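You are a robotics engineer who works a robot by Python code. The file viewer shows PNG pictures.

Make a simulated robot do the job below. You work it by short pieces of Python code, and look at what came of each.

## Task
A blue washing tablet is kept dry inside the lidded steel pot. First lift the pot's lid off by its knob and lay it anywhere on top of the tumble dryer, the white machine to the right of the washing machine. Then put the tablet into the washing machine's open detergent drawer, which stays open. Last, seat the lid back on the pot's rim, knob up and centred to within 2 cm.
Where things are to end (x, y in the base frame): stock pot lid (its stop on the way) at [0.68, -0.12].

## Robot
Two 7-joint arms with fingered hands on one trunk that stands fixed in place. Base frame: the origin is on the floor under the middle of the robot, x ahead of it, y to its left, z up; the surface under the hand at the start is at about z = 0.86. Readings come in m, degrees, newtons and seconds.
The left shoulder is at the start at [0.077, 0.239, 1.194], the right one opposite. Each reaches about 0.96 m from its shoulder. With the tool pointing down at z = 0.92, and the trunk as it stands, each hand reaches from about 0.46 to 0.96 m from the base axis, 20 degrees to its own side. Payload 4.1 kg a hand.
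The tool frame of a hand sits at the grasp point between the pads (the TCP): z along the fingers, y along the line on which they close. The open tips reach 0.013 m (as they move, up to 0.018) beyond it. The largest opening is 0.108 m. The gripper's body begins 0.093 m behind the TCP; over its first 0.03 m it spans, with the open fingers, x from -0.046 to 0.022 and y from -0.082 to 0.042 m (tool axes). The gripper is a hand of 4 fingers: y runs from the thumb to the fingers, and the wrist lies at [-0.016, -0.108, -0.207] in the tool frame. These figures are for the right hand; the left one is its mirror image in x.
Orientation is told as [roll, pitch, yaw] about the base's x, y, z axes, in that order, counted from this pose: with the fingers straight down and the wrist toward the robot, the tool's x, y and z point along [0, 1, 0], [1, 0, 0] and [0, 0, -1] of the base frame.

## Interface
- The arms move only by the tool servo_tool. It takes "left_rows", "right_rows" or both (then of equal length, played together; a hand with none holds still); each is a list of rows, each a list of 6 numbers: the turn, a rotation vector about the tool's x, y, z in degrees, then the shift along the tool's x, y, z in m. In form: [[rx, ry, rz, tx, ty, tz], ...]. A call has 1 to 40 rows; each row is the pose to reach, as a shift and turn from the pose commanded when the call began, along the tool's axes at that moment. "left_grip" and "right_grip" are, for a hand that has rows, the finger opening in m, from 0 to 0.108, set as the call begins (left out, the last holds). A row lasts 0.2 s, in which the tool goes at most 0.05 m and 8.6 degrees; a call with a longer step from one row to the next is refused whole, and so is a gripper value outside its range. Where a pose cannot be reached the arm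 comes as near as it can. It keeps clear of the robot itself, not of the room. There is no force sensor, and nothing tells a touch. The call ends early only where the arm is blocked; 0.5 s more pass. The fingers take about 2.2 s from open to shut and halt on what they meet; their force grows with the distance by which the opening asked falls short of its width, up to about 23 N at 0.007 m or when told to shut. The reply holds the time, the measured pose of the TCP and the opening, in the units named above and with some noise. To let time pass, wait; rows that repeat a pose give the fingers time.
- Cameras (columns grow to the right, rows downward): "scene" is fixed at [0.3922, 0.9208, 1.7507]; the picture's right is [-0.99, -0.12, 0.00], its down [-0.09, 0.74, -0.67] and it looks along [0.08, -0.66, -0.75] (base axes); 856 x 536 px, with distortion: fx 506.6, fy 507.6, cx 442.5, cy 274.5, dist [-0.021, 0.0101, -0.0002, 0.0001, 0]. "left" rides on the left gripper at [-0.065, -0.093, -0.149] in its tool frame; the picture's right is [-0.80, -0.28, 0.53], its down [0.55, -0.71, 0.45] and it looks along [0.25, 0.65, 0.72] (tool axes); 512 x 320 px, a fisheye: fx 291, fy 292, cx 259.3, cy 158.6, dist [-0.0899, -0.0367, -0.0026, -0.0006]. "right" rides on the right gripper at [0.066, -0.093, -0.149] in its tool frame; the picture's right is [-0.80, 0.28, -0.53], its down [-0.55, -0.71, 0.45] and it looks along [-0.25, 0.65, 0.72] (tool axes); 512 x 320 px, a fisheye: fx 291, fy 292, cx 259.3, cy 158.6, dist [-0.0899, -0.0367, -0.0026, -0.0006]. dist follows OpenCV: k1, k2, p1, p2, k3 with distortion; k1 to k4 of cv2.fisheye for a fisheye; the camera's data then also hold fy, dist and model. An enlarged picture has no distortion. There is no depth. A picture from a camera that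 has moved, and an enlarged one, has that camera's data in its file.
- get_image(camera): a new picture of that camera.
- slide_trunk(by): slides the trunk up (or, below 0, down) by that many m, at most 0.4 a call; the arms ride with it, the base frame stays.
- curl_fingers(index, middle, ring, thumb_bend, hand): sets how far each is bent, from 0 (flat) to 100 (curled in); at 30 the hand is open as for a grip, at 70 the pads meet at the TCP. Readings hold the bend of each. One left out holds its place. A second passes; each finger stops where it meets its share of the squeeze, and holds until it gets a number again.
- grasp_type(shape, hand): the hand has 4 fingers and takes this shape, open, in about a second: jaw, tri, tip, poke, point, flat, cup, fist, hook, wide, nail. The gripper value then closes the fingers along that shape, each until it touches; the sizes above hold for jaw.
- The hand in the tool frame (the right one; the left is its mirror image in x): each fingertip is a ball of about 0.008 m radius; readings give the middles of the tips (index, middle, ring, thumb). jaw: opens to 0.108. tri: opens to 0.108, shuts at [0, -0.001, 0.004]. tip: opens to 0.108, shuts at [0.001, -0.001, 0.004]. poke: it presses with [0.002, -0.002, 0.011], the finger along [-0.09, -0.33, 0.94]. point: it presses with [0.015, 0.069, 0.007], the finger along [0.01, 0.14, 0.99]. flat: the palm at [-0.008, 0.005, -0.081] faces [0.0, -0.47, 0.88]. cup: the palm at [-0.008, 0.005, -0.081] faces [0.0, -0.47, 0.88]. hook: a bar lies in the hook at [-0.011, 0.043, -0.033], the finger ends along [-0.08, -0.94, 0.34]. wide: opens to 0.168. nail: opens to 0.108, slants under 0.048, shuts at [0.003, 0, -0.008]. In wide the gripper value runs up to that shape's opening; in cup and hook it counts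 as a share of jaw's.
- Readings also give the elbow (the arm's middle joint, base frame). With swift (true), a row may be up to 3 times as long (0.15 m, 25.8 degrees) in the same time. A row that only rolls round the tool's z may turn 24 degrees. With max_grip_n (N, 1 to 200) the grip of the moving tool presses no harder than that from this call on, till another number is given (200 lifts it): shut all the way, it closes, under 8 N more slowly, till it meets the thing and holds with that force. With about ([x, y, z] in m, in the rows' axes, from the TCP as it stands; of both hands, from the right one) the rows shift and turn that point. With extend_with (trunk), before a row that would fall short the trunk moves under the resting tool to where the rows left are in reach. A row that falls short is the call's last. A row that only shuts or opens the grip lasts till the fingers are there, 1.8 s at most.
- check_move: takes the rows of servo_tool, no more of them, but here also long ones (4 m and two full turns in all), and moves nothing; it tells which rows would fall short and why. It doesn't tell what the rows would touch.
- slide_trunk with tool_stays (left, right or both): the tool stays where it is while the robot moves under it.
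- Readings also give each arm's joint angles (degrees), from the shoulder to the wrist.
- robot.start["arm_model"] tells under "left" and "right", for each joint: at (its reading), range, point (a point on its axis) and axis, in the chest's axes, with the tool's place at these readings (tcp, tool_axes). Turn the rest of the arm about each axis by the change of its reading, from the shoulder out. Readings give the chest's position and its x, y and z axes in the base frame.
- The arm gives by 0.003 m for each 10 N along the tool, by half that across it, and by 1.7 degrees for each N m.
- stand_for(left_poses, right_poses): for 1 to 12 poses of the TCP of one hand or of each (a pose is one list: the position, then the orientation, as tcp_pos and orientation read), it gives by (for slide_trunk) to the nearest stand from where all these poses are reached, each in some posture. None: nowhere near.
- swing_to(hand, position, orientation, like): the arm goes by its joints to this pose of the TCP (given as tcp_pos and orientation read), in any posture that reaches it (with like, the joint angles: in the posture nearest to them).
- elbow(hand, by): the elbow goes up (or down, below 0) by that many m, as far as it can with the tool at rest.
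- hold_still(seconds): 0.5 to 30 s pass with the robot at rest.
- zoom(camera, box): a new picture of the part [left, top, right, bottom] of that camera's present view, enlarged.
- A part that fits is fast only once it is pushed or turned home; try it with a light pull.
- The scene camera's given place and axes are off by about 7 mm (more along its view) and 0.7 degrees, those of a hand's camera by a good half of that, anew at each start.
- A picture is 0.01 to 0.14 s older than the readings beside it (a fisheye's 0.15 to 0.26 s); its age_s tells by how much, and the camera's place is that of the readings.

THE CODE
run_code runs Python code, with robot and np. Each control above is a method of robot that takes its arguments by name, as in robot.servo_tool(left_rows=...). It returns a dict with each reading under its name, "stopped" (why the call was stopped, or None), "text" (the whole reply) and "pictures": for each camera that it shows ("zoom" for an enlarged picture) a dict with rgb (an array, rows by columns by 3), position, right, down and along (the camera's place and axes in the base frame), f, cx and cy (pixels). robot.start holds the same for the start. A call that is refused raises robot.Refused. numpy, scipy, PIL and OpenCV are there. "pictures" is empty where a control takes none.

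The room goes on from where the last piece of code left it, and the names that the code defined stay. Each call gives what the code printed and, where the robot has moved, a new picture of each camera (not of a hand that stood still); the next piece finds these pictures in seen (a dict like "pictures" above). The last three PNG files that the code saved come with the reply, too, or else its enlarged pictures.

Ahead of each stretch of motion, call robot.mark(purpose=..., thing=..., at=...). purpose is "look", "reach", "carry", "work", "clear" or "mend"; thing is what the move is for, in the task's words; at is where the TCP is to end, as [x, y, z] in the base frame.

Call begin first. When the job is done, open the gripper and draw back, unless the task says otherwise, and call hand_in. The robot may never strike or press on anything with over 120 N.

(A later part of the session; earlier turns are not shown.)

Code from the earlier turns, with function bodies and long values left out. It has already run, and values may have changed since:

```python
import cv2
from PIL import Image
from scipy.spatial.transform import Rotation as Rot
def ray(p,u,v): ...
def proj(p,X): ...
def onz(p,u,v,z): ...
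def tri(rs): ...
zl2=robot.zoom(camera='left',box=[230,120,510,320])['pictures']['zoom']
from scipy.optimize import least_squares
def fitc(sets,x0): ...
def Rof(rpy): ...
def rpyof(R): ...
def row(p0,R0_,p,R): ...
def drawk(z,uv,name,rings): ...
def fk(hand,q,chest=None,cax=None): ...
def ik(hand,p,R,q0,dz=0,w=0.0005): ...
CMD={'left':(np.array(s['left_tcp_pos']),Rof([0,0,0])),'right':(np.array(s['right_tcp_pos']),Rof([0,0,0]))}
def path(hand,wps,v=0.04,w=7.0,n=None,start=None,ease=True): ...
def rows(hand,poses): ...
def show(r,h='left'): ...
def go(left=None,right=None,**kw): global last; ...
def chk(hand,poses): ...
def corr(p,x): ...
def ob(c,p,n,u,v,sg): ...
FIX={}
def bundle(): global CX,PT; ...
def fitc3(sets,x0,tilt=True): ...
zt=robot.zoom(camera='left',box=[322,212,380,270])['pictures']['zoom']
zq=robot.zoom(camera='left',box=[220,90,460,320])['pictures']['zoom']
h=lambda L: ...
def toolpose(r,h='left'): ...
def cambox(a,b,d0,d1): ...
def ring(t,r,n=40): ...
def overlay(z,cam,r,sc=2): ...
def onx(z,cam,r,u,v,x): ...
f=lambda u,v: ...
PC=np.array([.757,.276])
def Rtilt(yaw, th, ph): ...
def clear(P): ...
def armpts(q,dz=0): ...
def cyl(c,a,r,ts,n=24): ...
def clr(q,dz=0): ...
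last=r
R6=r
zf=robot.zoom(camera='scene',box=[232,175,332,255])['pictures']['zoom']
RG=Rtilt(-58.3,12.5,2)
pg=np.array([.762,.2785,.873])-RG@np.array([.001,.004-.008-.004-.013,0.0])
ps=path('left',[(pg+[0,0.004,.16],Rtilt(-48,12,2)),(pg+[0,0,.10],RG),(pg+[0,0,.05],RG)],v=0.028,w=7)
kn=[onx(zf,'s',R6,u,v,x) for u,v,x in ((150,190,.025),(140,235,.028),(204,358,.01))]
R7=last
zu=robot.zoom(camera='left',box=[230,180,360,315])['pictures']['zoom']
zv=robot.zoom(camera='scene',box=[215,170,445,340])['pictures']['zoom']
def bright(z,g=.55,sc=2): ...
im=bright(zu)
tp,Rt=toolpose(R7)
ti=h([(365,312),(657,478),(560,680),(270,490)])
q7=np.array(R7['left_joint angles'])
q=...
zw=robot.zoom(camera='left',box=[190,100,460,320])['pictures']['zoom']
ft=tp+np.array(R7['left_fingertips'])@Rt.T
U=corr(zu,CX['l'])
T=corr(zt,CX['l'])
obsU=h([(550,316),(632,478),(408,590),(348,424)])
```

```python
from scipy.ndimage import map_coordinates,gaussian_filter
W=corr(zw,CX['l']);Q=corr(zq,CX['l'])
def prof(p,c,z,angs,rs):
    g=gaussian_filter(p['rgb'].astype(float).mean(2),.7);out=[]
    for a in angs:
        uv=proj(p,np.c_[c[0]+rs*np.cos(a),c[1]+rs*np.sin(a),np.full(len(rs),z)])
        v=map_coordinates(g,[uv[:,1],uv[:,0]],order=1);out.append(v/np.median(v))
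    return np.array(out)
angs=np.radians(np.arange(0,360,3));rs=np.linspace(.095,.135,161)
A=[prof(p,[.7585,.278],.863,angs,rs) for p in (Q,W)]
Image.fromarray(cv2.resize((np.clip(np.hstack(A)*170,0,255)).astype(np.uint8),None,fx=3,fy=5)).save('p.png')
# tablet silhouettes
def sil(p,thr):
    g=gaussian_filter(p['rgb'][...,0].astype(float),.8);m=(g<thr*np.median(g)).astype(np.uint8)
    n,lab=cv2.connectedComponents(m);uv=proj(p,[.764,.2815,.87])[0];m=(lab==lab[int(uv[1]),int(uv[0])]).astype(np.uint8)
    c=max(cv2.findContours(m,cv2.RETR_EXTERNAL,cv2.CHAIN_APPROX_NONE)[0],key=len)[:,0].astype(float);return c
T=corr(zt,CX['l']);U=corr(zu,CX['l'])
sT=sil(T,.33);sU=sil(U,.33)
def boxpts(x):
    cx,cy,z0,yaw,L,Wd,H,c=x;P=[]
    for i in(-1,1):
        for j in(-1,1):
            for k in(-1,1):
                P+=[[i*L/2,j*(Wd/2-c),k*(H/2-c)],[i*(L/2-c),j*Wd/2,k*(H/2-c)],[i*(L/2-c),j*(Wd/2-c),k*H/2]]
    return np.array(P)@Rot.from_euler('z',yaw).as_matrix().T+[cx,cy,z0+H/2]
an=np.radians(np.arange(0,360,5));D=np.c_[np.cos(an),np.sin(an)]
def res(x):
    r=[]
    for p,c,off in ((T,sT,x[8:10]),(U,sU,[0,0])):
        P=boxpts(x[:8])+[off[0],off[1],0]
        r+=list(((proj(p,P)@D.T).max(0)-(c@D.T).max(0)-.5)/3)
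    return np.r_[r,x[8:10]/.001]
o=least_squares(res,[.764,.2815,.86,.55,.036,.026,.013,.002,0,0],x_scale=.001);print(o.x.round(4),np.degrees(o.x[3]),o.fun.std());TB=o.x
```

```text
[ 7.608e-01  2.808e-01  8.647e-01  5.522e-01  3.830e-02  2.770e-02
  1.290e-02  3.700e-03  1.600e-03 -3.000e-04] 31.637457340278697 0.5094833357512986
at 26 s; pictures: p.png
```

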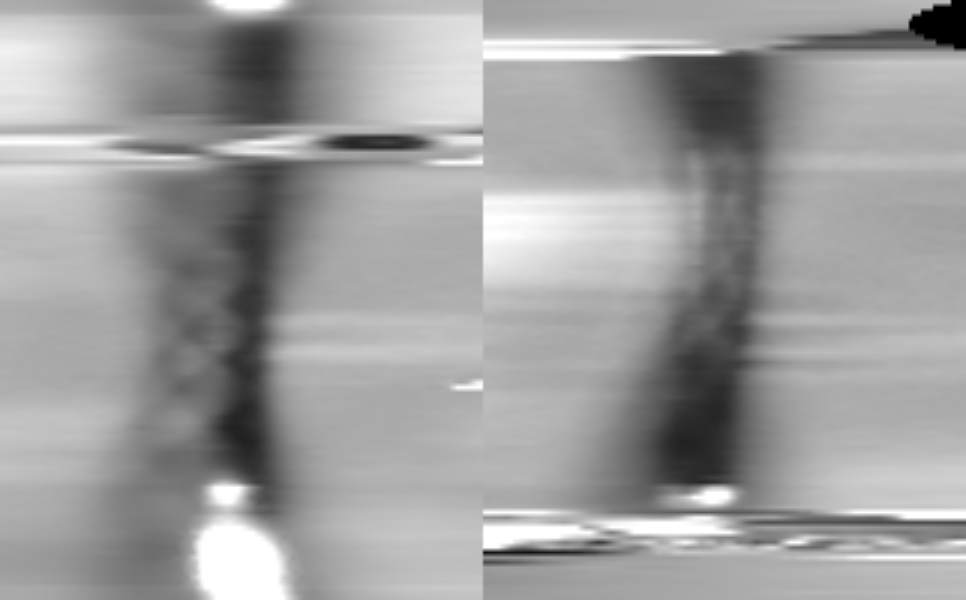

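```python
RG=Rtilt(-58.3,11.5,2.5)
TABc=np.array([.7617,.281,.870])
pg=TABc-RG@np.array([.0025,-.029,0.0]);pg[2]=0.8645
print(pg,(pg+np.array(R7['left_fingertips'])@RG.T).round(4))
q,e,a=ik('left',pg+[-.0045,-.0028,0.005],RG,q7,0.007)
t_,R_,_=fk('left',q,R7['chest position'])
PC0=PC.copy();PC=np.array([.7575,.278])-[.0045,.0028];RIM=1.049+.003
c=clr(q,0.007);print(c)
ps=path('left',[(pg+[0,0,.025],RG),(pg,RG)],v=0.014)
t=chk('left',ps);print(len(ps),t)
if 'every row' in t and min(c[k] for k in('fl','cam','hb','wr','fa'))>0.01:
    robot.mark(purpose='reach',thing="blue washing tablet",at=[float(x) for x in pg])
    r=go(left=ps,max_grip_n=10)
    zu2=robot.zoom(camera='left',box=[205,170,335,305])['pictures']['zoom']
    Image.fromarray(bright(zu2)).save('u.png')
```

```text
[0.77451918 0.25549088 0.8645    ] [[0.7675 0.2551 0.869 ]
 [0.7823 0.2623 0.8709]
 [0.8018 0.2673 0.9245]
 [0.7515 0.3068 0.8729]]
{'fl': np.float64(0.0424695257730936), 'cam': np.float64(0.02486293204573589), 'hb': np.float64(0.014673495877763579), 'wr': np.float64(0.019676130925274274), 'fa': np.float64(0.014212166517569624), 'elb': np.float64(1.095327616615796)}
6 every row is in reach
left fingertips at the last pose, as now bent (base frame): [[0.767, 0.254, 0.871], [0.781, 0.262, 0.872], [0.801, 0.267, 0.925], [0.75, 0.306, 0.874]]
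t 27.6 stopped None {'left_tcp_pos': [0.7724, 0.2554, 0.8659], 'left_orientation': [-2.8, 11.6, -58.4], 'left_opening': 0.039, 'left_shape': 'fingers', 'left_bend': [75.0, 75.0, 95.0, 37.0], 'left_fingertips': [[-0.0063, -0.0042, -0.0035], [0.0099, -0.003, -0.0064], [0.0268, -0.0077, -0.0609], [0.0075, -0.0563, 0.0026]], 'left_joint angles': [61.0, 38.0, -44.7, 60.9, 80.1, -74.5, -31.8], 'left_elbow': [0.4177, 0.3926, 1.092], "left joints allow a turn about the tool's z of": [20.0, -150.0], 'chest position': [0.0045, -0.0009, 1.1999]}
 err [-0.0021 -0.0001  0.0014]
at 28 s; pictures: scene, left, u.png
```

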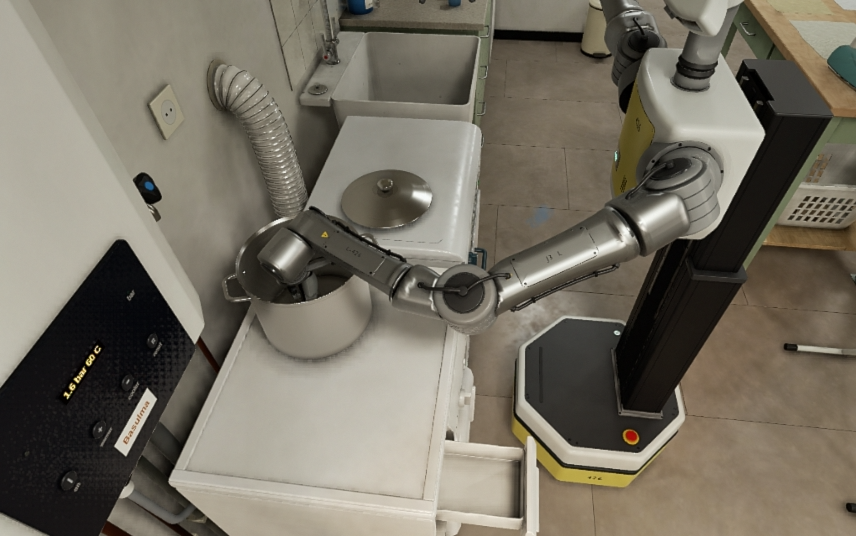

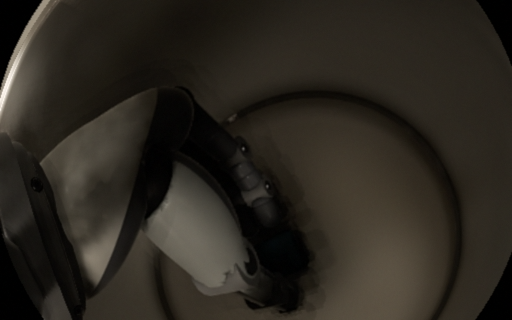

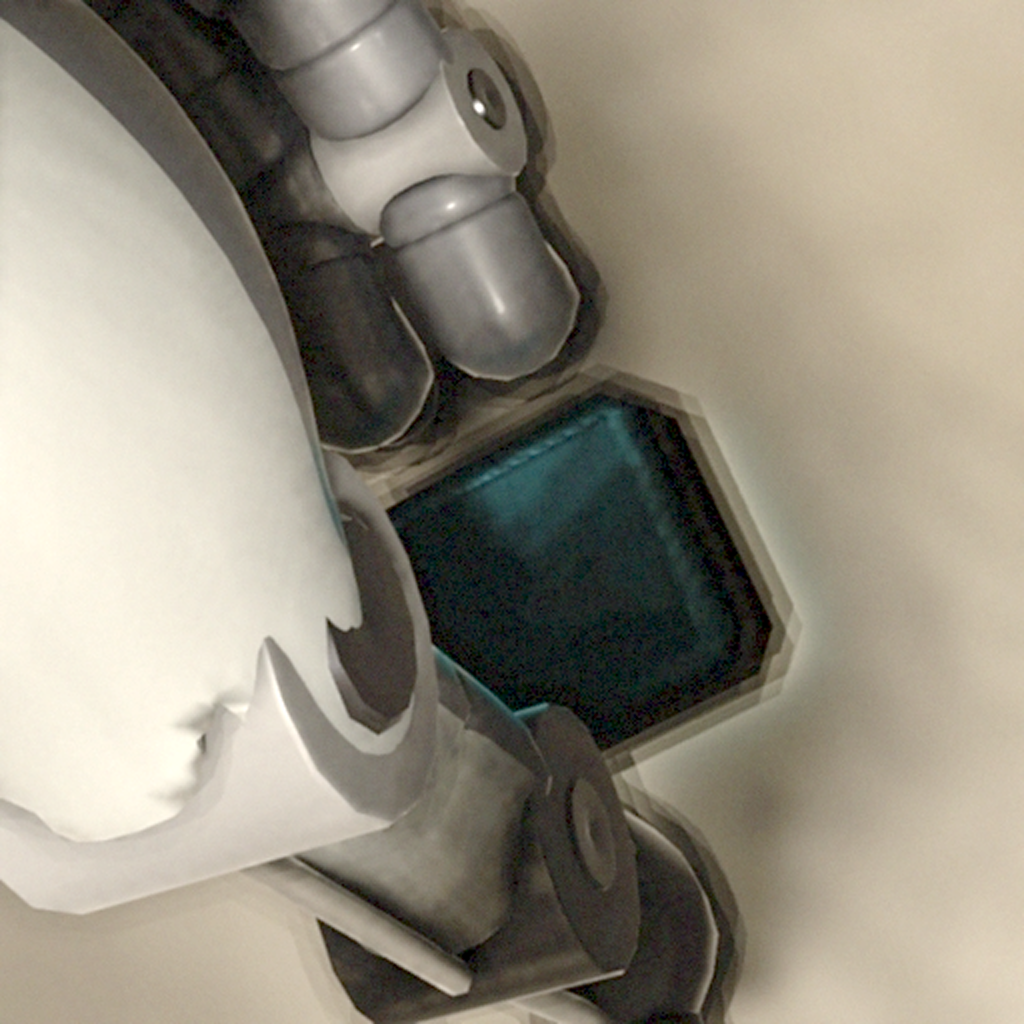

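```python
R8=last;P8=dict(seen);U2=corr(zu2,CX['l'])
s2=np.array(h([(392,508),(597,395),(630,400),(678,420),(772,625),(760,672),(607,750)]))
an2=np.radians(np.arange(-115,62,5));D2=np.c_[np.cos(an2),np.sin(an2)]
def res2(x):
    r=list(res(x[:10]))
    P=boxpts(x[:8])+[x[10],x[11],0]
    r+=list(((proj(U2,P)@D2.T).max(0)-(s2@D2.T).max(0))/3)
    return np.r_[r,x[10:12]/.0007]
o=least_squares(res2,np.r_[TB,0,0],x_scale=.001);print(o.x.round(4).tolist(),o.fun.std())
tp,Rt=toolpose(R8);print((tp+np.array(R8['left_fingertips'])@Rt.T).round(4))
# floor ring in this view against the former one
zw2=robot.zoom(camera='left',box=[140,70,480,320])['pictures']['zoom']
A=[prof(corr(p,CX['l']),[.7585,.278],.863,angs,rs) for p in (zq,zw,zw2)]
Image.fromarray(cv2.resize((np.clip(np.hstack(A)*170,0,255)).astype(np.uint8),None,fx=3,fy=5)).save('p.png')
for a_ in A:
    sel=np.arange(40,100);g=np.gradient(gaussian_filter(a_,(1,1.5)),axis=1)
    e=rs[70+np.argmax(g[sel,70:125],axis=1)]
    M=np.c_[np.ones(len(sel)),np.cos(angs[sel]),np.sin(angs[sel])];print(np.linalg.lstsq(M,e,rcond=None)[0].round(4))
```

```text
[0.7615, 0.2809, 0.8625, 0.5535, 0.0386, 0.0276, 0.0128, 0.0036, 0.0012, -0.0001, 0.0013, 0.0007] 0.5330699892669617
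[[0.7654 0.255  0.8705]
 [0.7802 0.2622 0.8723]
 [0.8001 0.2672 0.9258]
 [0.7495 0.3067 0.8743]]
[ 0.1166 -0.0013  0.0003]
[ 0.1163 -0.0015  0.0009]
[0.1195 0.0004 0.0005]
at 28 s; pictures: p.png
```

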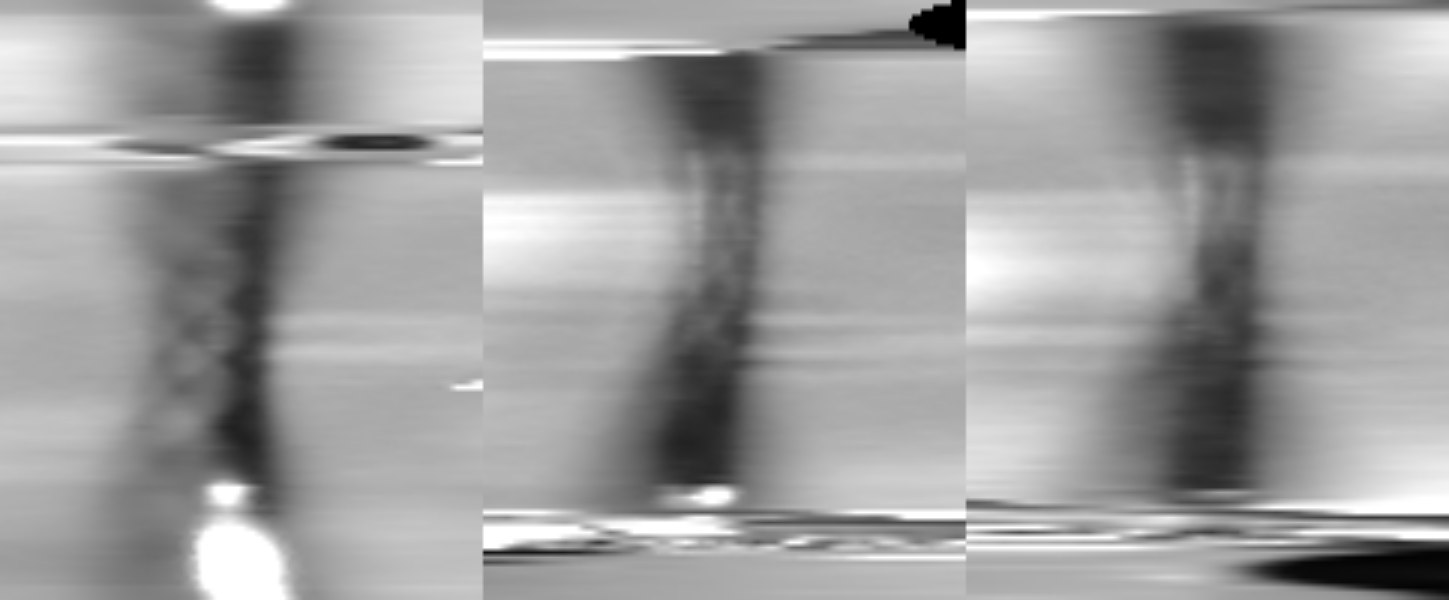

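```python
robot.mark(purpose='reach',thing="blue washing tablet",at=[float(x) for x in pg])
r=robot.curl_fingers(thumb_bend=56,hand='left');show(r);last=r;print(r['text'])
zu3=robot.zoom(camera='left',box=[205,170,335,305])['pictures']['zoom']
Image.fromarray(bright(zu3)).save('u.png')
```

```text
t 28.8 stopped None {'left_tcp_pos': [0.7738, 0.2563, 0.8668], 'left_orientation': [-2.7, 11.6, -58.3], 'left_opening': 0.0231, 'left_shape': 'fingers', 'left_bend': [74.0, 74.0, 95.0, 51.0], 'left_fingertips': [[-0.0067, -0.0027, -0.002], [0.0106, -0.001, -0.0049], [0.0268, -0.0077, -0.0609], [0.0033, -0.0391, 0.0043]], 'left_joint angles': [61.2, 38.0, -44.7, 60.8, 80.1, -74.6, -31.8], 'left_elbow': [0.4208, 0.391, 1.0951], 'chest position': [0.0041, -0.001, 1.2]}
time: 28.8
left_tcp_pos: [0.7738, 0.2563, 0.8668]
left_orientation: [-2.7, 11.6, -58.3]
left_opening: 0.0231
left_shape: fingers
left_bend: [74.0, 74.0, 95.0, 51.0]
left_fingertips: [[-0.0067, -0.0027, -0.002], [0.0106, -0.001, -0.0049], [0.0268, -0.0077, -0.0609], [0.0033, -0.0391, 0.0043]]
left_joint angles: [61.2, 38.0, -44.7, 60.8, 80.1, -74.6, -31.8]
left_elbow: [0.4208, 0.391, 1.0951]
right_tcp_pos: [0.5493, -0.4214, 1.2709]
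right_orientation: [-0.1, 0.1, 0.0]
right_opening: 0.1076
right_shape: jaw
right_bend: [30.0, 30.0, 30.0, 30.0]
right_fingertips: [[0.0096, 0.0615, 0.0043], [-0.0097, 0.0626, 0.0042], [-0.0281, 0.0622, 0.0002], [-0.0072, -0.0612, 0.0022]]
right_joint angles: [85.3, 98.5, -53.7, 95.8, -83.1, 81.4, -158.4]
right_elbow: [0.1776, -0.5864, 1.3398]
trunk travel left (down, up): [-0.705, 0.235]
chest position: [0.0041, -0.001, 1.2]
chest axes: [[1.0, 0.0, -0.0039], [0.0, 1.0, 0.001], [0.0039, -0.001, 1.0]]
at 29 s; pictures: scene, left, u.png
```

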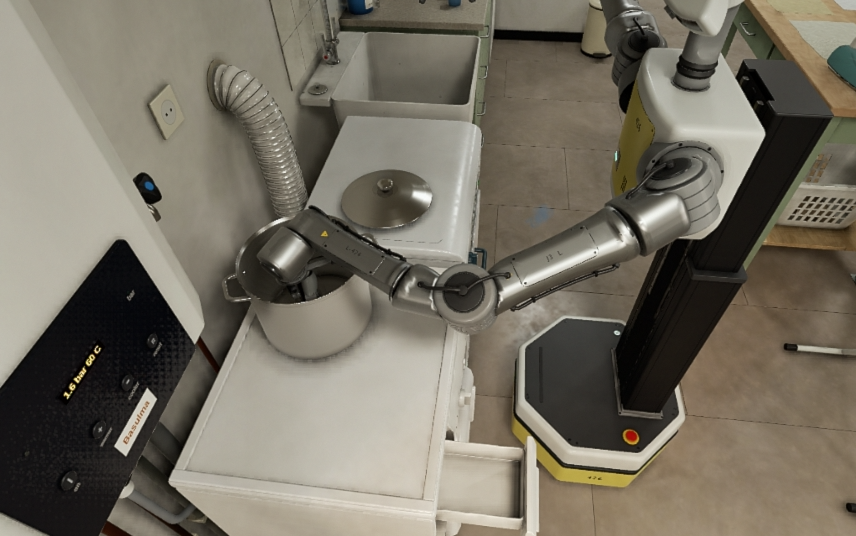

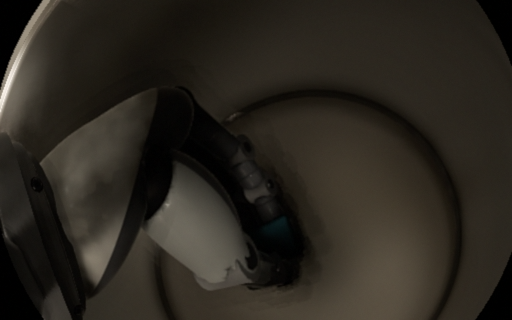

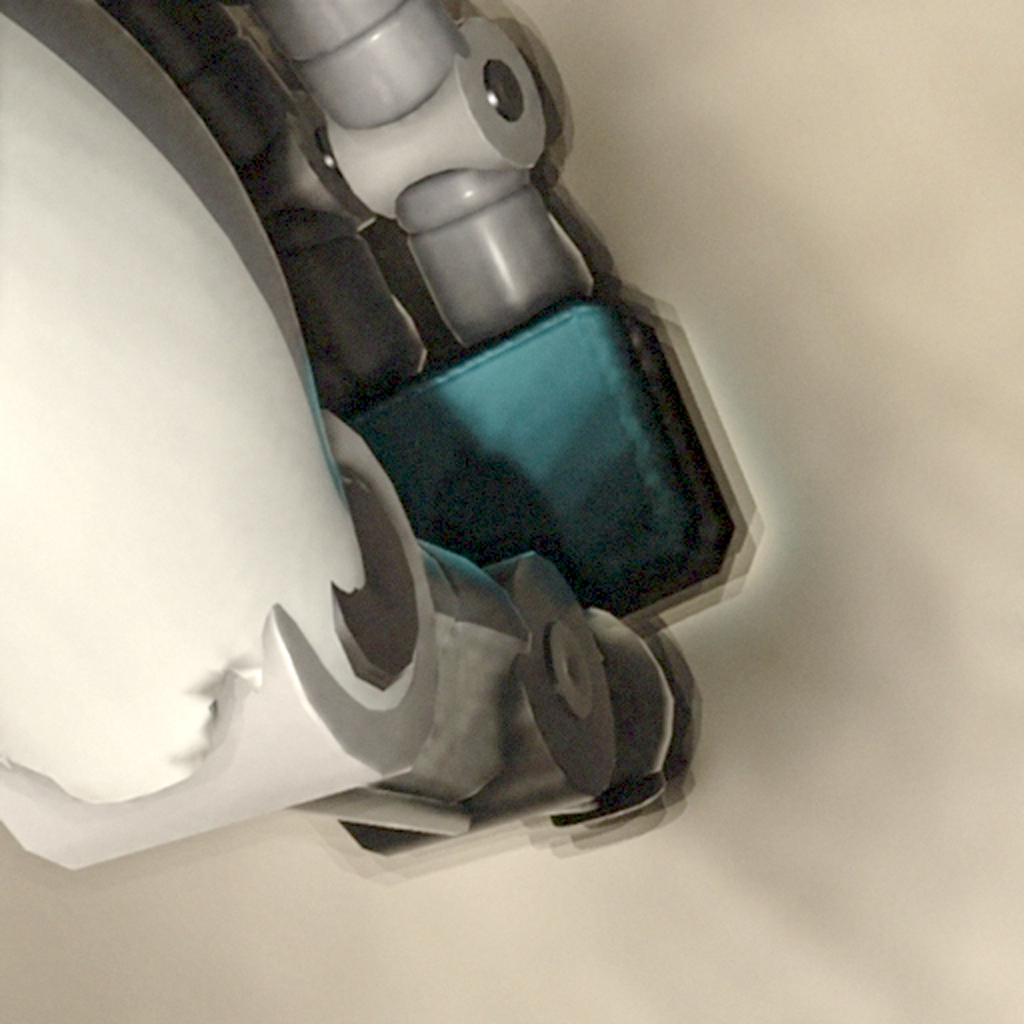

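```python
R9=last
robot.mark(purpose='carry',thing="blue washing tablet",at=[0.36,0.575,0.79])
p0=CMD['left'][0]
zs_=[.004,.012,.028,.055,.09,.13,.17,.20,.22,.228]
ps=[(p0+[0,0,z],RG) for z in zs_]
t=chk('left',ps);print(t)
if 'every row' in t:
    r=go(left=ps)
    zu4=robot.zoom(camera='left',box=[205,170,335,305])['pictures']['zoom']
    zv=robot.zoom(camera='scene',box=[230,170,360,270])['pictures']['zoom']
    zdr=robot.zoom(camera='scene',box=[415,420,565,536])['pictures']['zoom']
```

```text
every row is in reach
left fingertips at the last pose, as now bent (base frame): [[0.766, 0.253, 1.097], [0.783, 0.261, 1.099], [0.801, 0.267, 1.153], [0.756, 0.29, 1.098]]
t 31.2 stopped None {'left_tcp_pos': [0.7733, 0.2535, 1.0952], 'left_orientation': [-2.7, 11.5, -58.3], 'left_opening': 0.0234, 'left_shape': 'fingers', 'left_bend': [74.0, 74.0, 95.0, 52.0], 'left_fingertips': [[-0.0066, -0.0011, -0.0014], [0.0114, -0.0004, -0.0043], [0.0268, -0.0077, -0.0609], [0.0039, -0.0364, 0.0046]], 'left_joint angles': [77.5, 44.0, -40.3, 63.4, 87.1, -92.0, -24.2], 'left_elbow': [0.4366, 0.3967, 1.209], "left joints allow a turn about the tool's z of": [20.0, -160.0], 'chest position': [0.0055, -0.001, 1.1965]}
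 err [-0.0012 -0.002   0.0027]
at 31 s; pictures: scene, left, 091_zoom.png, 092_zoom.png, 093_zoom.png
```

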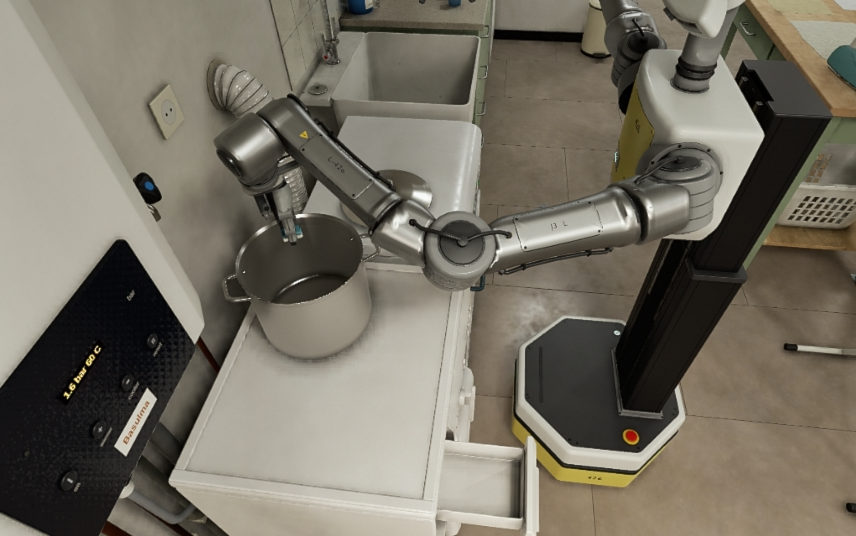

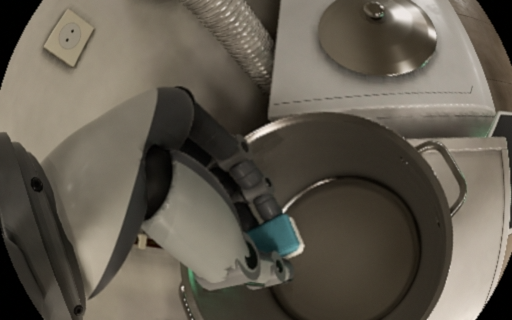

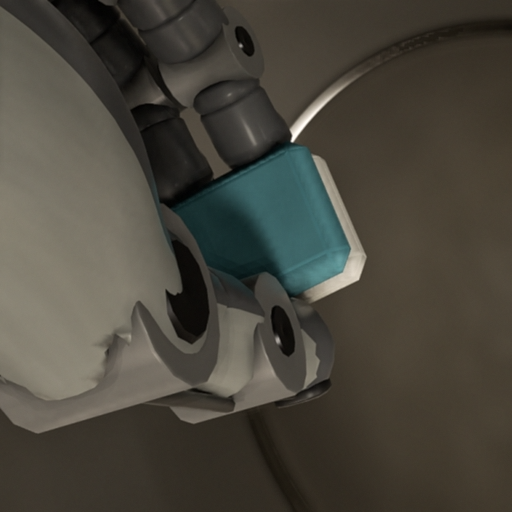

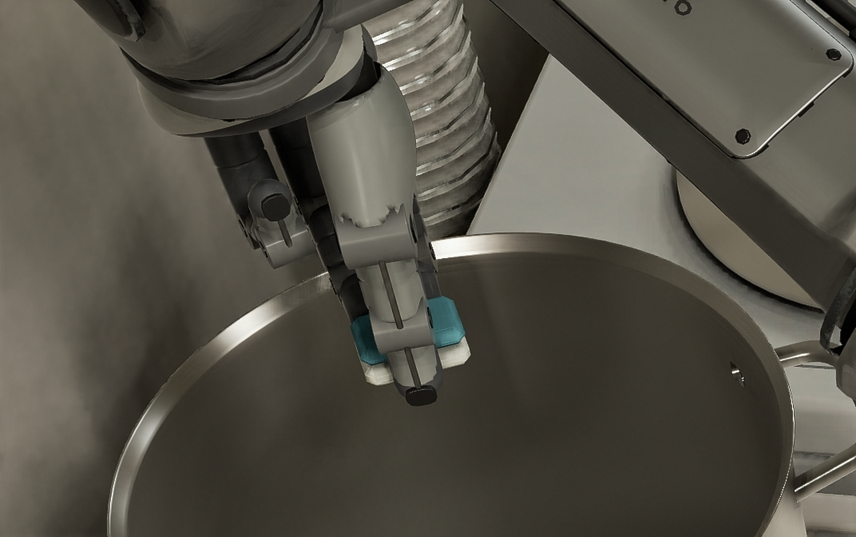

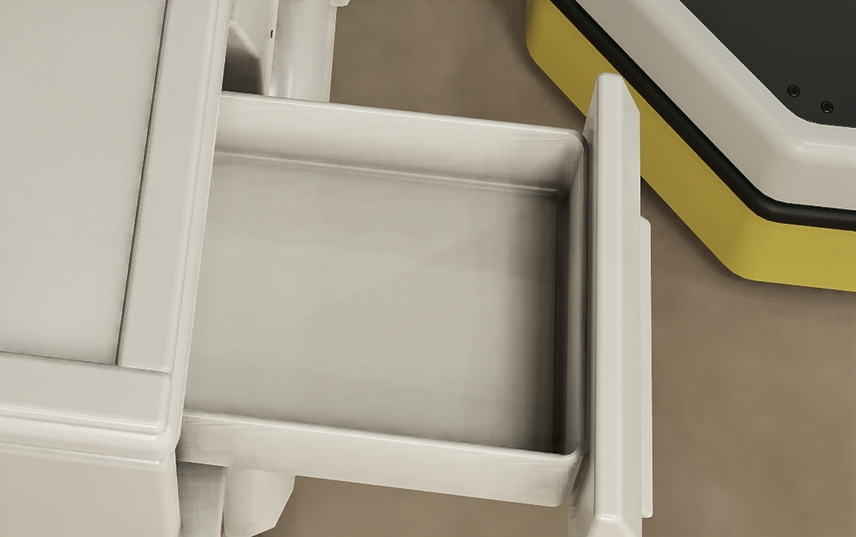

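```python
R10=last;P10=dict(seen);ZV10=zv
Dd=corr(zdr,CX['s']);L2=corr(zl2,CX['l'])
Image.fromarray(cv2.resize(zl2['rgb'][140:300,80:240],None,fx=6,fy=6,interpolation=cv2.INTER_CUBIC)).save('d.png')
for z in (.80,.81,.82):
    print(z)
    for n,p,uv in (('farTopBack',Dd,(222,93)),('farTopFront',Dd,(580,131)),('nearTopBack',Dd,(185,413)),('nearTopFront',Dd,(575,457)),('L right back',L2,(156,163)),('L right front',L2,(201,240)),('L left back',L2,(110,185)),('L left front',L2,(143,262))):
        print('  ',n,onz(p,*uv,z).round(4))
for z in (.74,.75,.76,.77): print(z,onz(Dd,215,157,z).round(4),onz(Dd,555,194,z).round(4),onz(Dd,178,462,z).round(4),onz(Dd,560,506,z).round(4))
print('wm front edge',onz(Dd,232,10,.855),onz(Dd,180,420,.855))
print('panel',tri([ray(Dd,610,76),ray(L2,213,240)]),tri([ray(Dd,610,517),ray(L2,134,272)]))
```

```text
0.8
   farTopBack [0.4477 0.5033 0.8   ]
   farTopFront [0.2969 0.5022 0.8   ]
   nearTopBack [0.4468 0.6329 0.8   ]
   nearTopFront [0.2969 0.6311 0.8   ]
   L right back [0.4502 0.5112 0.8   ]
   L right front [0.3017 0.5095 0.8   ]
   L left back [0.4478 0.6428 0.8   ]
   L left front [0.2981 0.6402 0.8   ]
0.81
   farTopBack [0.4471 0.5077 0.81  ]
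   farTopFront [0.2979 0.5066 0.81  ]
   nearTopBack [0.4463 0.6359 0.81  ]
   nearTopFront [0.2979 0.6341 0.81  ]
   L right back [0.449 0.51  0.81 ]
   L right front [0.3029 0.5083 0.81  ]
   L left back [0.4466 0.6395 0.81  ]
   L left front [0.2993 0.637  0.81  ]
0.82
   farTopBack [0.4466 0.5121 0.82  ]
   farTopFront [0.2989 0.511  0.82  ]
   nearTopBack [0.4457 0.6389 0.82  ]
   nearTopFront [0.2989 0.6372 0.82  ]
   L right back [0.4478 0.5087 0.82  ]
   L right front [0.304  0.5071 0.82  ]
   L left back [0.4455 0.6362 0.82  ]
   L left front [0.3005 0.6337 0.82  ]
0.74 [0.4507 0.5066 0.74  ] [0.3011 0.5055 0.74  ] [0.4506 0.6338 0.74  ] [0.2964 0.632  0.74  ]
0.75 [0.4501 0.5107 0.75  ] [0.302  0.5096 0.75  ] [0.45   0.6366 0.75  ] [0.2973 0.6349 0.75  ]
0.76 [0.4496 0.5148 0.76  ] [0.303  0.5137 0.76  ] [0.4495 0.6394 0.76  ] [0.2983 0.6377 0.76  ]
0.77 [0.449  0.5189 0.77  ] [0.3039 0.5178 0.77  ] [0.4489 0.6423 0.77  ] [0.2993 0.6406 0.77  ]
wm front edge [0.44465662 0.49190162 0.855     ] [0.4452922  0.65210778 0.855     ]
panel (array([0.29315743, 0.48723334, 0.82204316]), [0.0060164434893787925, 0.006016443489378828]) (array([0.28910659, 0.65825021, 0.82586287]), [0.0025768836172025394, 0.0025768836172026096])
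at 31 s; pictures: d.png
```

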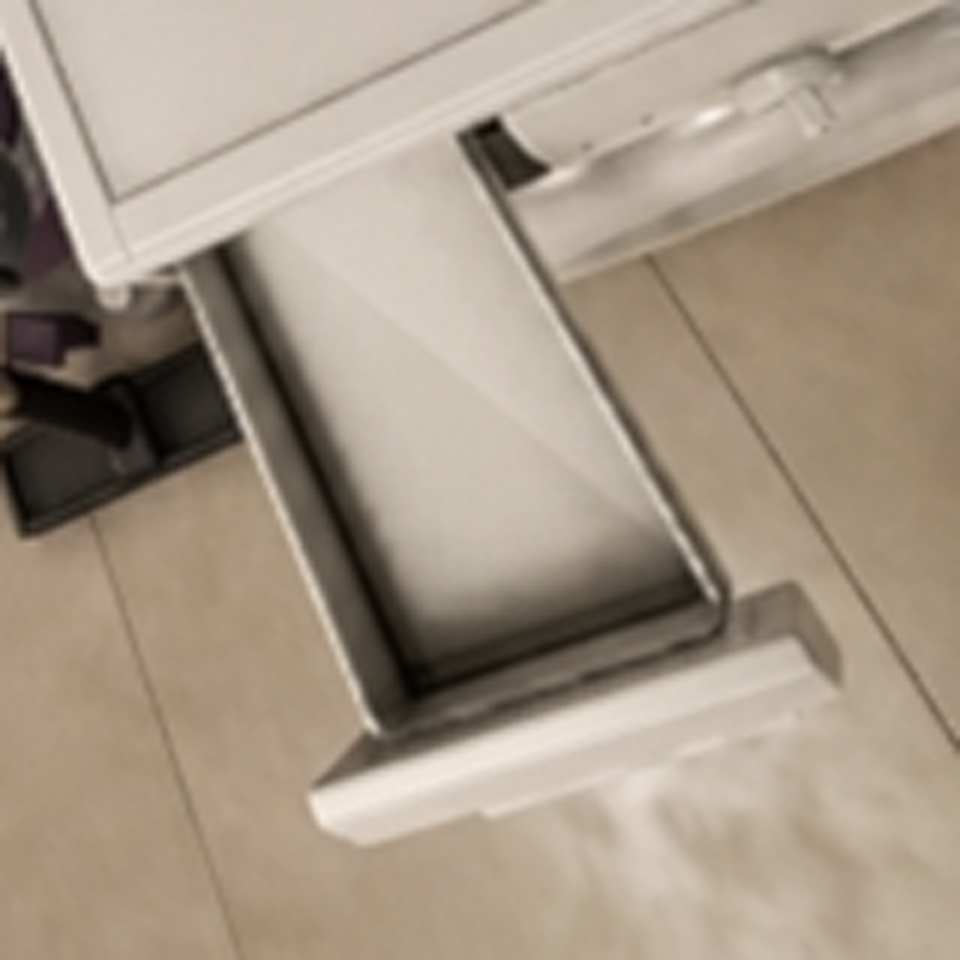

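```python
SP=np.array([[-.0066,-.001,-.0015,.009],[-.008,.018,-.005,.009],[-.01,.042,-.03,.011],[-.012,.03,-.078,.013],[.011,0,-.004,.009],[.01,.019,-.008,.009],[.01,.043,-.033,.011],[.01,.032,-.08,.013],[.028,.027,-.034,.011],[.03,.028,-.08,.013],[.028,-.005,-.045,.01],
 [.005,-.05,.003,.01],[.006,-.056,-.022,.011],[.008,-.054,-.062,.014],[-.012,.03,-.10,.012],[.036,.03,-.10,.012],[-.012,-.07,-.11,.012],[.036,-.07,-.11,.012]])
def dclr(p,R):
    P=p+SP[:,:3]@R.T;r=SP[:,3]
    def wall(d,top): return np.hypot(np.maximum(d,0),np.maximum(P[:,2]-top,0))+np.where((d<0)&(P[:,2]<top),d,0)-r
    return min(wall(.445-P[:,0],.857).min(),wall(P[:,0]-.300,.83).min(),wall(P[:,1]-.511,.814).min(),wall(.635-P[:,1],.814).min())
best={}
for th in (11.5,7):
  for yaw in (-30,-15,0,15,30,40,50):
    R=Rtilt(yaw,th,2.5)
    b=max((dclr(np.array([x,y,.757]),R),x,y) for x in np.arange(.33,.41,.002) for y in np.arange(.54,.61,.002));best[th,yaw]=b
    print(th,yaw,np.round(b,3))
```

```text
11.5 -30 [0.009 0.36  0.584]
11.5 -15 [0.008 0.366 0.588]
11.5 0 [0.01  0.372 0.582]
11.5 15 [0.01  0.372 0.572]
11.5 30 [0.014 0.372 0.56 ]
11.5 40 [0.011 0.378 0.562]
11.5 50 [0.008 0.386 0.564]
7 -30 [0.011 0.366 0.58 ]
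7 -15 [0.01  0.372 0.584]
7 0 [0.011 0.376 0.582]
7 15 [0.012 0.376 0.574]
7 30 [0.014 0.376 0.566]
7 40 [0.013 0.38  0.564]
7 50 [0.01  0.388 0.57 ]
at 31 s; pictures: none, as the robot has not moved
```

```python
RD=Rtilt(30,9,2.5);pd=np.array([.374,.563,.757])
ps=path('left',[([.62,.39,1.09],Rtilt(-25,11,2.5)),([.42,.54,.99],Rtilt(20,9.5,2.5)),([.374,.563,.90],RD),([.374,.563,.85],RD)],v=0.04,w=7)
t=chk('left',ps+[(pd,RD)]);print(len(ps),t)
q=np.array(R10['left_joint angles'])
for p,R in ps+[(pd,RD)]:
    q,e,a=ik('left',p,R,q,0.005);print(p.round(3),q.round(),fk('left',q)[2][3].round(2),round(min(v for k,v in clr(q,.005).items() if k!='elb'),3))
```

```text
18 every row is in reach
left fingertips at the last pose, as now bent (base frame): [[0.376, 0.556, 0.761], [0.368, 0.572, 0.762], [0.359, 0.588, 0.818], [0.339, 0.547, 0.76]]
[0.763 0.266 1.092] [ 76.  46. -40.  66.  87. -91. -22.] [0.43 0.41 1.2 ] 0.064
[0.739 0.287 1.092] [ 72.  51. -38.  76.  87. -91. -14.] [0.41 0.45 1.19] 0.052
[0.71  0.314 1.092] [ 67.  57. -36.  85.  87. -90.  -5.] [0.38 0.48 1.18] 0.047
[0.68  0.34  1.092] [ 62.  63. -34.  93.  87. -89.   3.] [0.35 0.52 1.18] 0.046
[0.65  0.365 1.091] [ 57.  69. -31. 100.  87. -87.  10.] [0.31 0.55 1.18] 0.031
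[0.619 0.391 1.09 ] [ 52.  75. -28. 107.  87. -85.  17.] [0.27 0.57 1.19] 0.039
[0.589 0.415 1.086] [ 45.  81. -25. 112.  87. -82.  23.] [0.23 0.59 1.2 ] 0.065
[0.559 0.439 1.078] [ 37.  88. -22. 117.  87. -77.  29.] [0.19 0.61 1.22] 0.093
[0.529 0.463 1.066] [ 28.  97. -20. 121.  88. -68.  35.] [0.14 0.61 1.26] 0.123
[0.5   0.485 1.051] [ 21. 110. -25. 125.  88. -53.  42.] [0.1  0.6  1.32] 0.157
[0.472 0.506 1.033] [ 20. 119. -34. 129.  85. -42.  50.] [0.08 0.58 1.37] 0.193
[0.444 0.525 1.012] [ 19. 124. -43. 132.  77. -34.  60.] [0.07 0.57 1.39] 0.229
[0.418 0.541 0.987] [ 20. 126. -54. 134.  64. -29.  73.] [0.06 0.56 1.4 ] 0.263
[0.395 0.553 0.957] [ 23. 125. -65. 134.  49. -27.  87.] [0.05 0.57 1.39] 0.291
[0.378 0.561 0.923] [ 25. 123. -74. 133.  34. -27.  99.] [0.06 0.58 1.37] 0.312
[0.374 0.563 0.884] [ 25. 118. -79. 130.  24. -27. 107.] [0.07 0.59 1.35] 0.315
[0.374 0.563 0.86 ] [ 24. 115. -81. 128.  19. -28. 111.] [0.07 0.6  1.33] 0.315
[0.374 0.563 0.85 ] [ 24. 113. -81. 127.  17. -28. 112.] [0.08 0.6  1.32] 0.315
[0.374 0.563 0.757] [ 17. 101. -81. 117.   3. -29. 122.] [0.1  0.62 1.24] 0.315
at 31 s; pictures: scene
```

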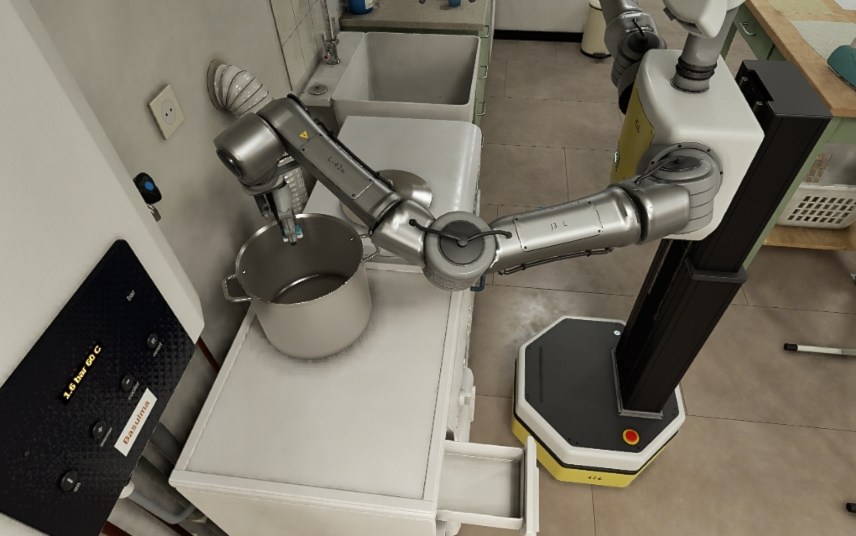

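```python
robot.mark(purpose='carry',thing="blue washing tablet",at=[0.374,0.563,0.757])
r=go(left=ps);R11=r
zdr2=robot.zoom(camera='scene',box=[400,370,590,536])['pictures']['zoom']
zl3=robot.zoom(camera='left',box=[170,110,430,320])['pictures']['zoom']
Image.fromarray(zdr2['rgb']).save('a.png');Image.fromarray(bright(zl3,1.0)).save('b.png')
```

```text
t 35.7 stopped None {'left_tcp_pos': [0.3731, 0.5629, 0.8526], 'left_orientation': [-2.5, 9.3, 29.8], 'left_opening': 0.0235, 'left_shape': 'fingers', 'left_bend': [74.0, 74.0, 95.0, 52.0], 'left_fingertips': [[-0.0066, -0.0011, -0.0014], [0.0114, -0.0004, -0.0043], [0.0268, -0.0077, -0.0609], [0.0039, -0.0364, 0.0046]], 'left_joint angles': [22.6, 114.3, -80.1, 127.4, 16.2, -27.1, 112.8], 'left_elbow': [0.0782, 0.5988, 1.3312], "left joints allow a turn about the tool's z of": [20.0, -100.0], 'chest position': [0.0023, -0.0003, 1.1975]}
 err [-0.0009 -0.0001  0.0026]
at 36 s; pictures: scene, left, a.png, b.png
```

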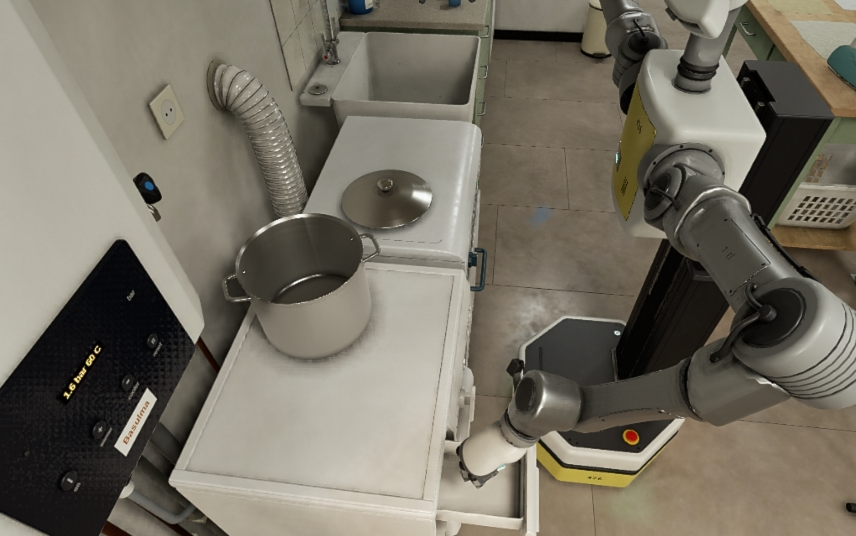

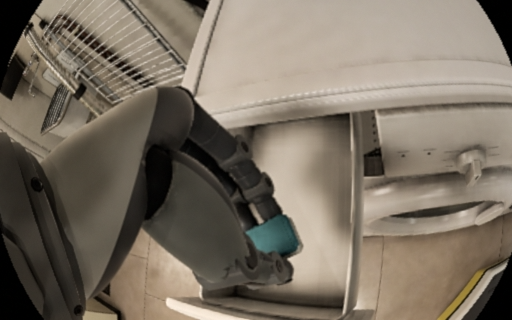

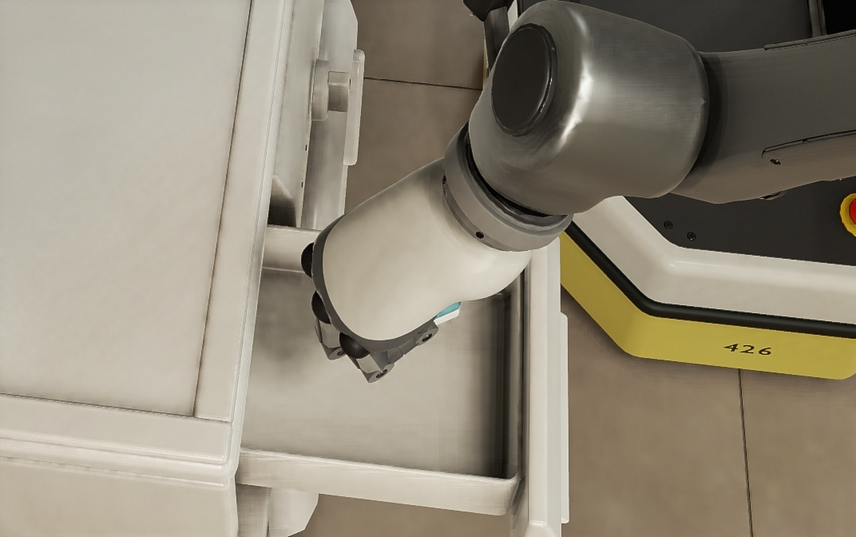

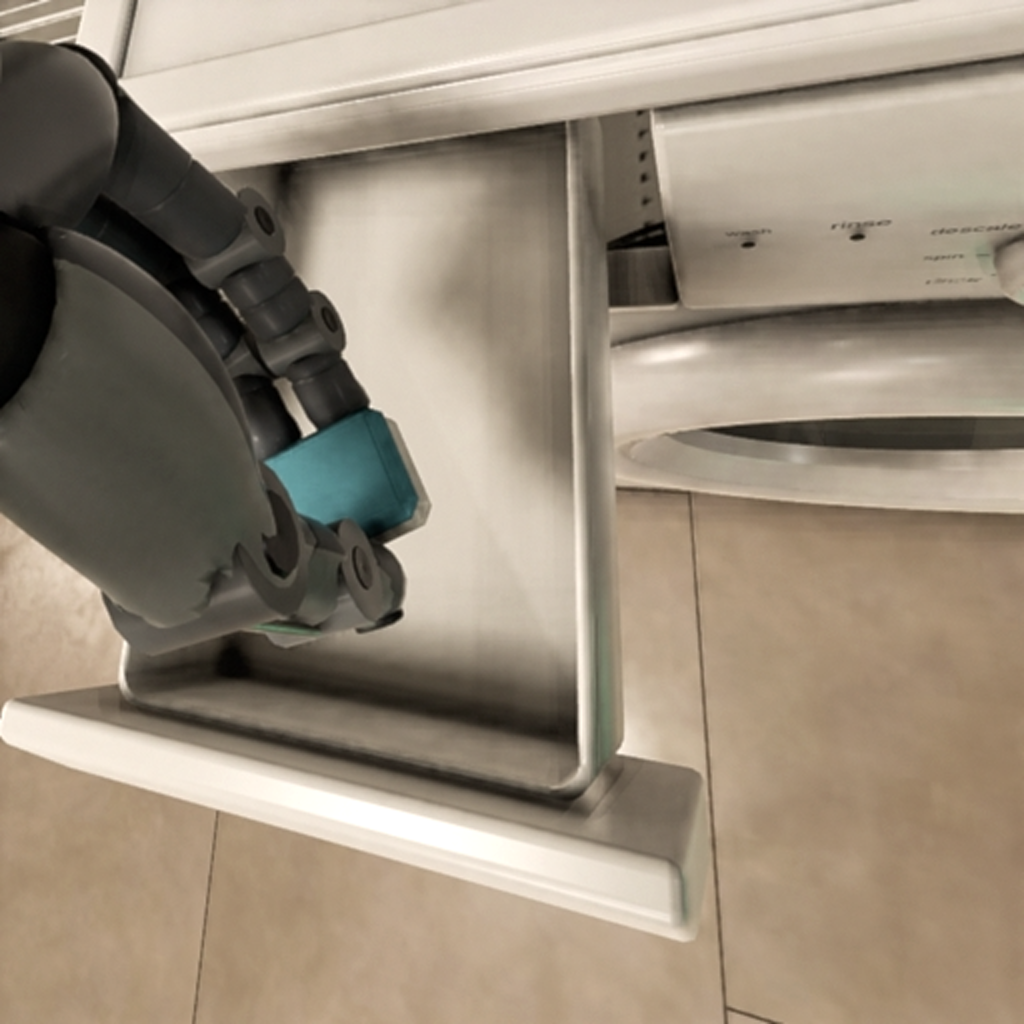

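```python
L3=corr(zl3,CX['l']);Dd=corr(zdr,CX['s'])
def plane(p,a,b):
    o,d1=ray(p,*a);_,d2=ray(p,*b);n=np.cross(d1,d2);return o,n/np.linalg.norm(n)
def line(pl1,pl2,ax,val):
    A=np.array([pl1[1],pl2[1],np.eye(3)[ax]]);return np.linalg.solve(A,[pl1[1]@pl1[0],pl2[1]@pl2[0],val]).round(4)
print('right top',[line(plane(L3,*h([(572,130),(585,740)])),plane(Dd,(222,93),(560,128)),0,x) for x in (.31,.44)])
print('right outer bottom / inner bottom',[line(plane(L3,*h([(604,130),(622,740)])),plane(Dd,(215,157),(550,193)),0,x) for x in (.31,.44)])
print('left inner bottom / outer bottom',[line(plane(L3,*h([(287,175),(230,660)])),plane(Dd,(230,468),(555,505)),0,x) for x in (.31,.44)])
print('front-left top',tri([ray(L3,*h([(122,695)])[0]),ray(Dd,575,455)]))
print('front-right top',tri([ray(L3,*h([(577,785)])[0]),ray(Dd,582,134)]))
for z in (.745,.75,.755,.76): print(z,onz(L3,*h([(230,662)])[0],z).round(4),onz(L3,*h([(287,175)])[0],z).round(4),onz(L3,*h([(560,735)])[0],z).round(4),onz(L3,*h([(622,740)])[0],z).round(4),onz(Dd,553,194,z).round(4))
print('front edge',onz(L3,*h([(400,110)])[0],.845),onz(L3,*h([(400,145)])[0],.825))
```

```text
right top [array([0.31  , 0.5095, 0.8172]), array([0.44  , 0.5099, 0.8152])]
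right outer bottom / inner bottom [array([0.31  , 0.5098, 0.7508]), array([0.44  , 0.5095, 0.7474])]
left inner bottom / outer bottom [array([0.31  , 0.6362, 0.7547]), array([0.44  , 0.6372, 0.7526])]
front-left top (array([0.29887046, 0.63472795, 0.81410345]), [0.0005372277174923334, 0.0005372277174924196])
front-right top (array([0.29988515, 0.5111496 , 0.81645473]), [0.0021910404437637575, 0.002191040443763742])
0.745 [0.3023 0.6419 0.745 ] [0.4962 0.6417 0.745 ] [0.2993 0.5276 0.745 ] [0.3011 0.5106 0.745 ] [0.3024 0.5077 0.745 ]
0.75 [0.3031 0.6389 0.75  ] [0.4934 0.6387 0.75  ] [0.3001 0.5267 0.75  ] [0.3018 0.51   0.75  ] [0.3029 0.5097 0.75  ]
0.755 [0.3038 0.6359 0.755 ] [0.4906 0.6357 0.755 ] [0.3009 0.5258 0.755 ] [0.3026 0.5094 0.755 ] [0.3033 0.5118 0.755 ]
0.76 [0.3046 0.633  0.76  ] [0.4878 0.6328 0.76  ] [0.3017 0.5249 0.76  ] [0.3034 0.5088 0.76  ] [0.3038 0.5138 0.76  ]
front edge [0.45572928 0.54955024 0.845     ] [0.45663791 0.55697524 0.825     ]
at 36 s; pictures: none, as the robot has not moved
```

```python
robot.mark(purpose='carry',thing="blue washing tablet",at=[0.376,0.564,0.759])
r=go(left=path('left',[([.376,.564,.80],RD),([.376,.564,.7585],RD)],v=0.02));R12=r
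zl4=robot.zoom(camera='left',box=[170,110,430,320])['pictures']['zoom']
zdr2=robot.zoom(camera='scene',box=[415,420,565,536])['pictures']['zoom']
```

```text
t 37.6 stopped None {'left_tcp_pos': [0.3754, 0.5627, 0.7617], 'left_orientation': [-2.6, 9.2, 29.8], 'left_opening': 0.0231, 'left_shape': 'fingers', 'left_bend': [74.0, 74.0, 95.0, 52.0], 'left_fingertips': [[-0.0066, -0.0011, -0.0014], [0.0109, -0.0006, -0.0035], [0.0268, -0.0077, -0.0609], [0.0039, -0.0364, 0.0046]], 'left_joint angles': [17.9, 101.8, -80.9, 117.1, 4.1, -28.6, 121.3], 'left_elbow': [0.0993, 0.6191, 1.251], "left joints allow a turn about the tool's z of": [20.0, -100.0], 'chest position': [0.0027, -0.0007, 1.1977]}
 err [-0.0006 -0.0013  0.0032]
at 38 s; pictures: scene, left, 102_zoom.png, 103_zoom.png
```

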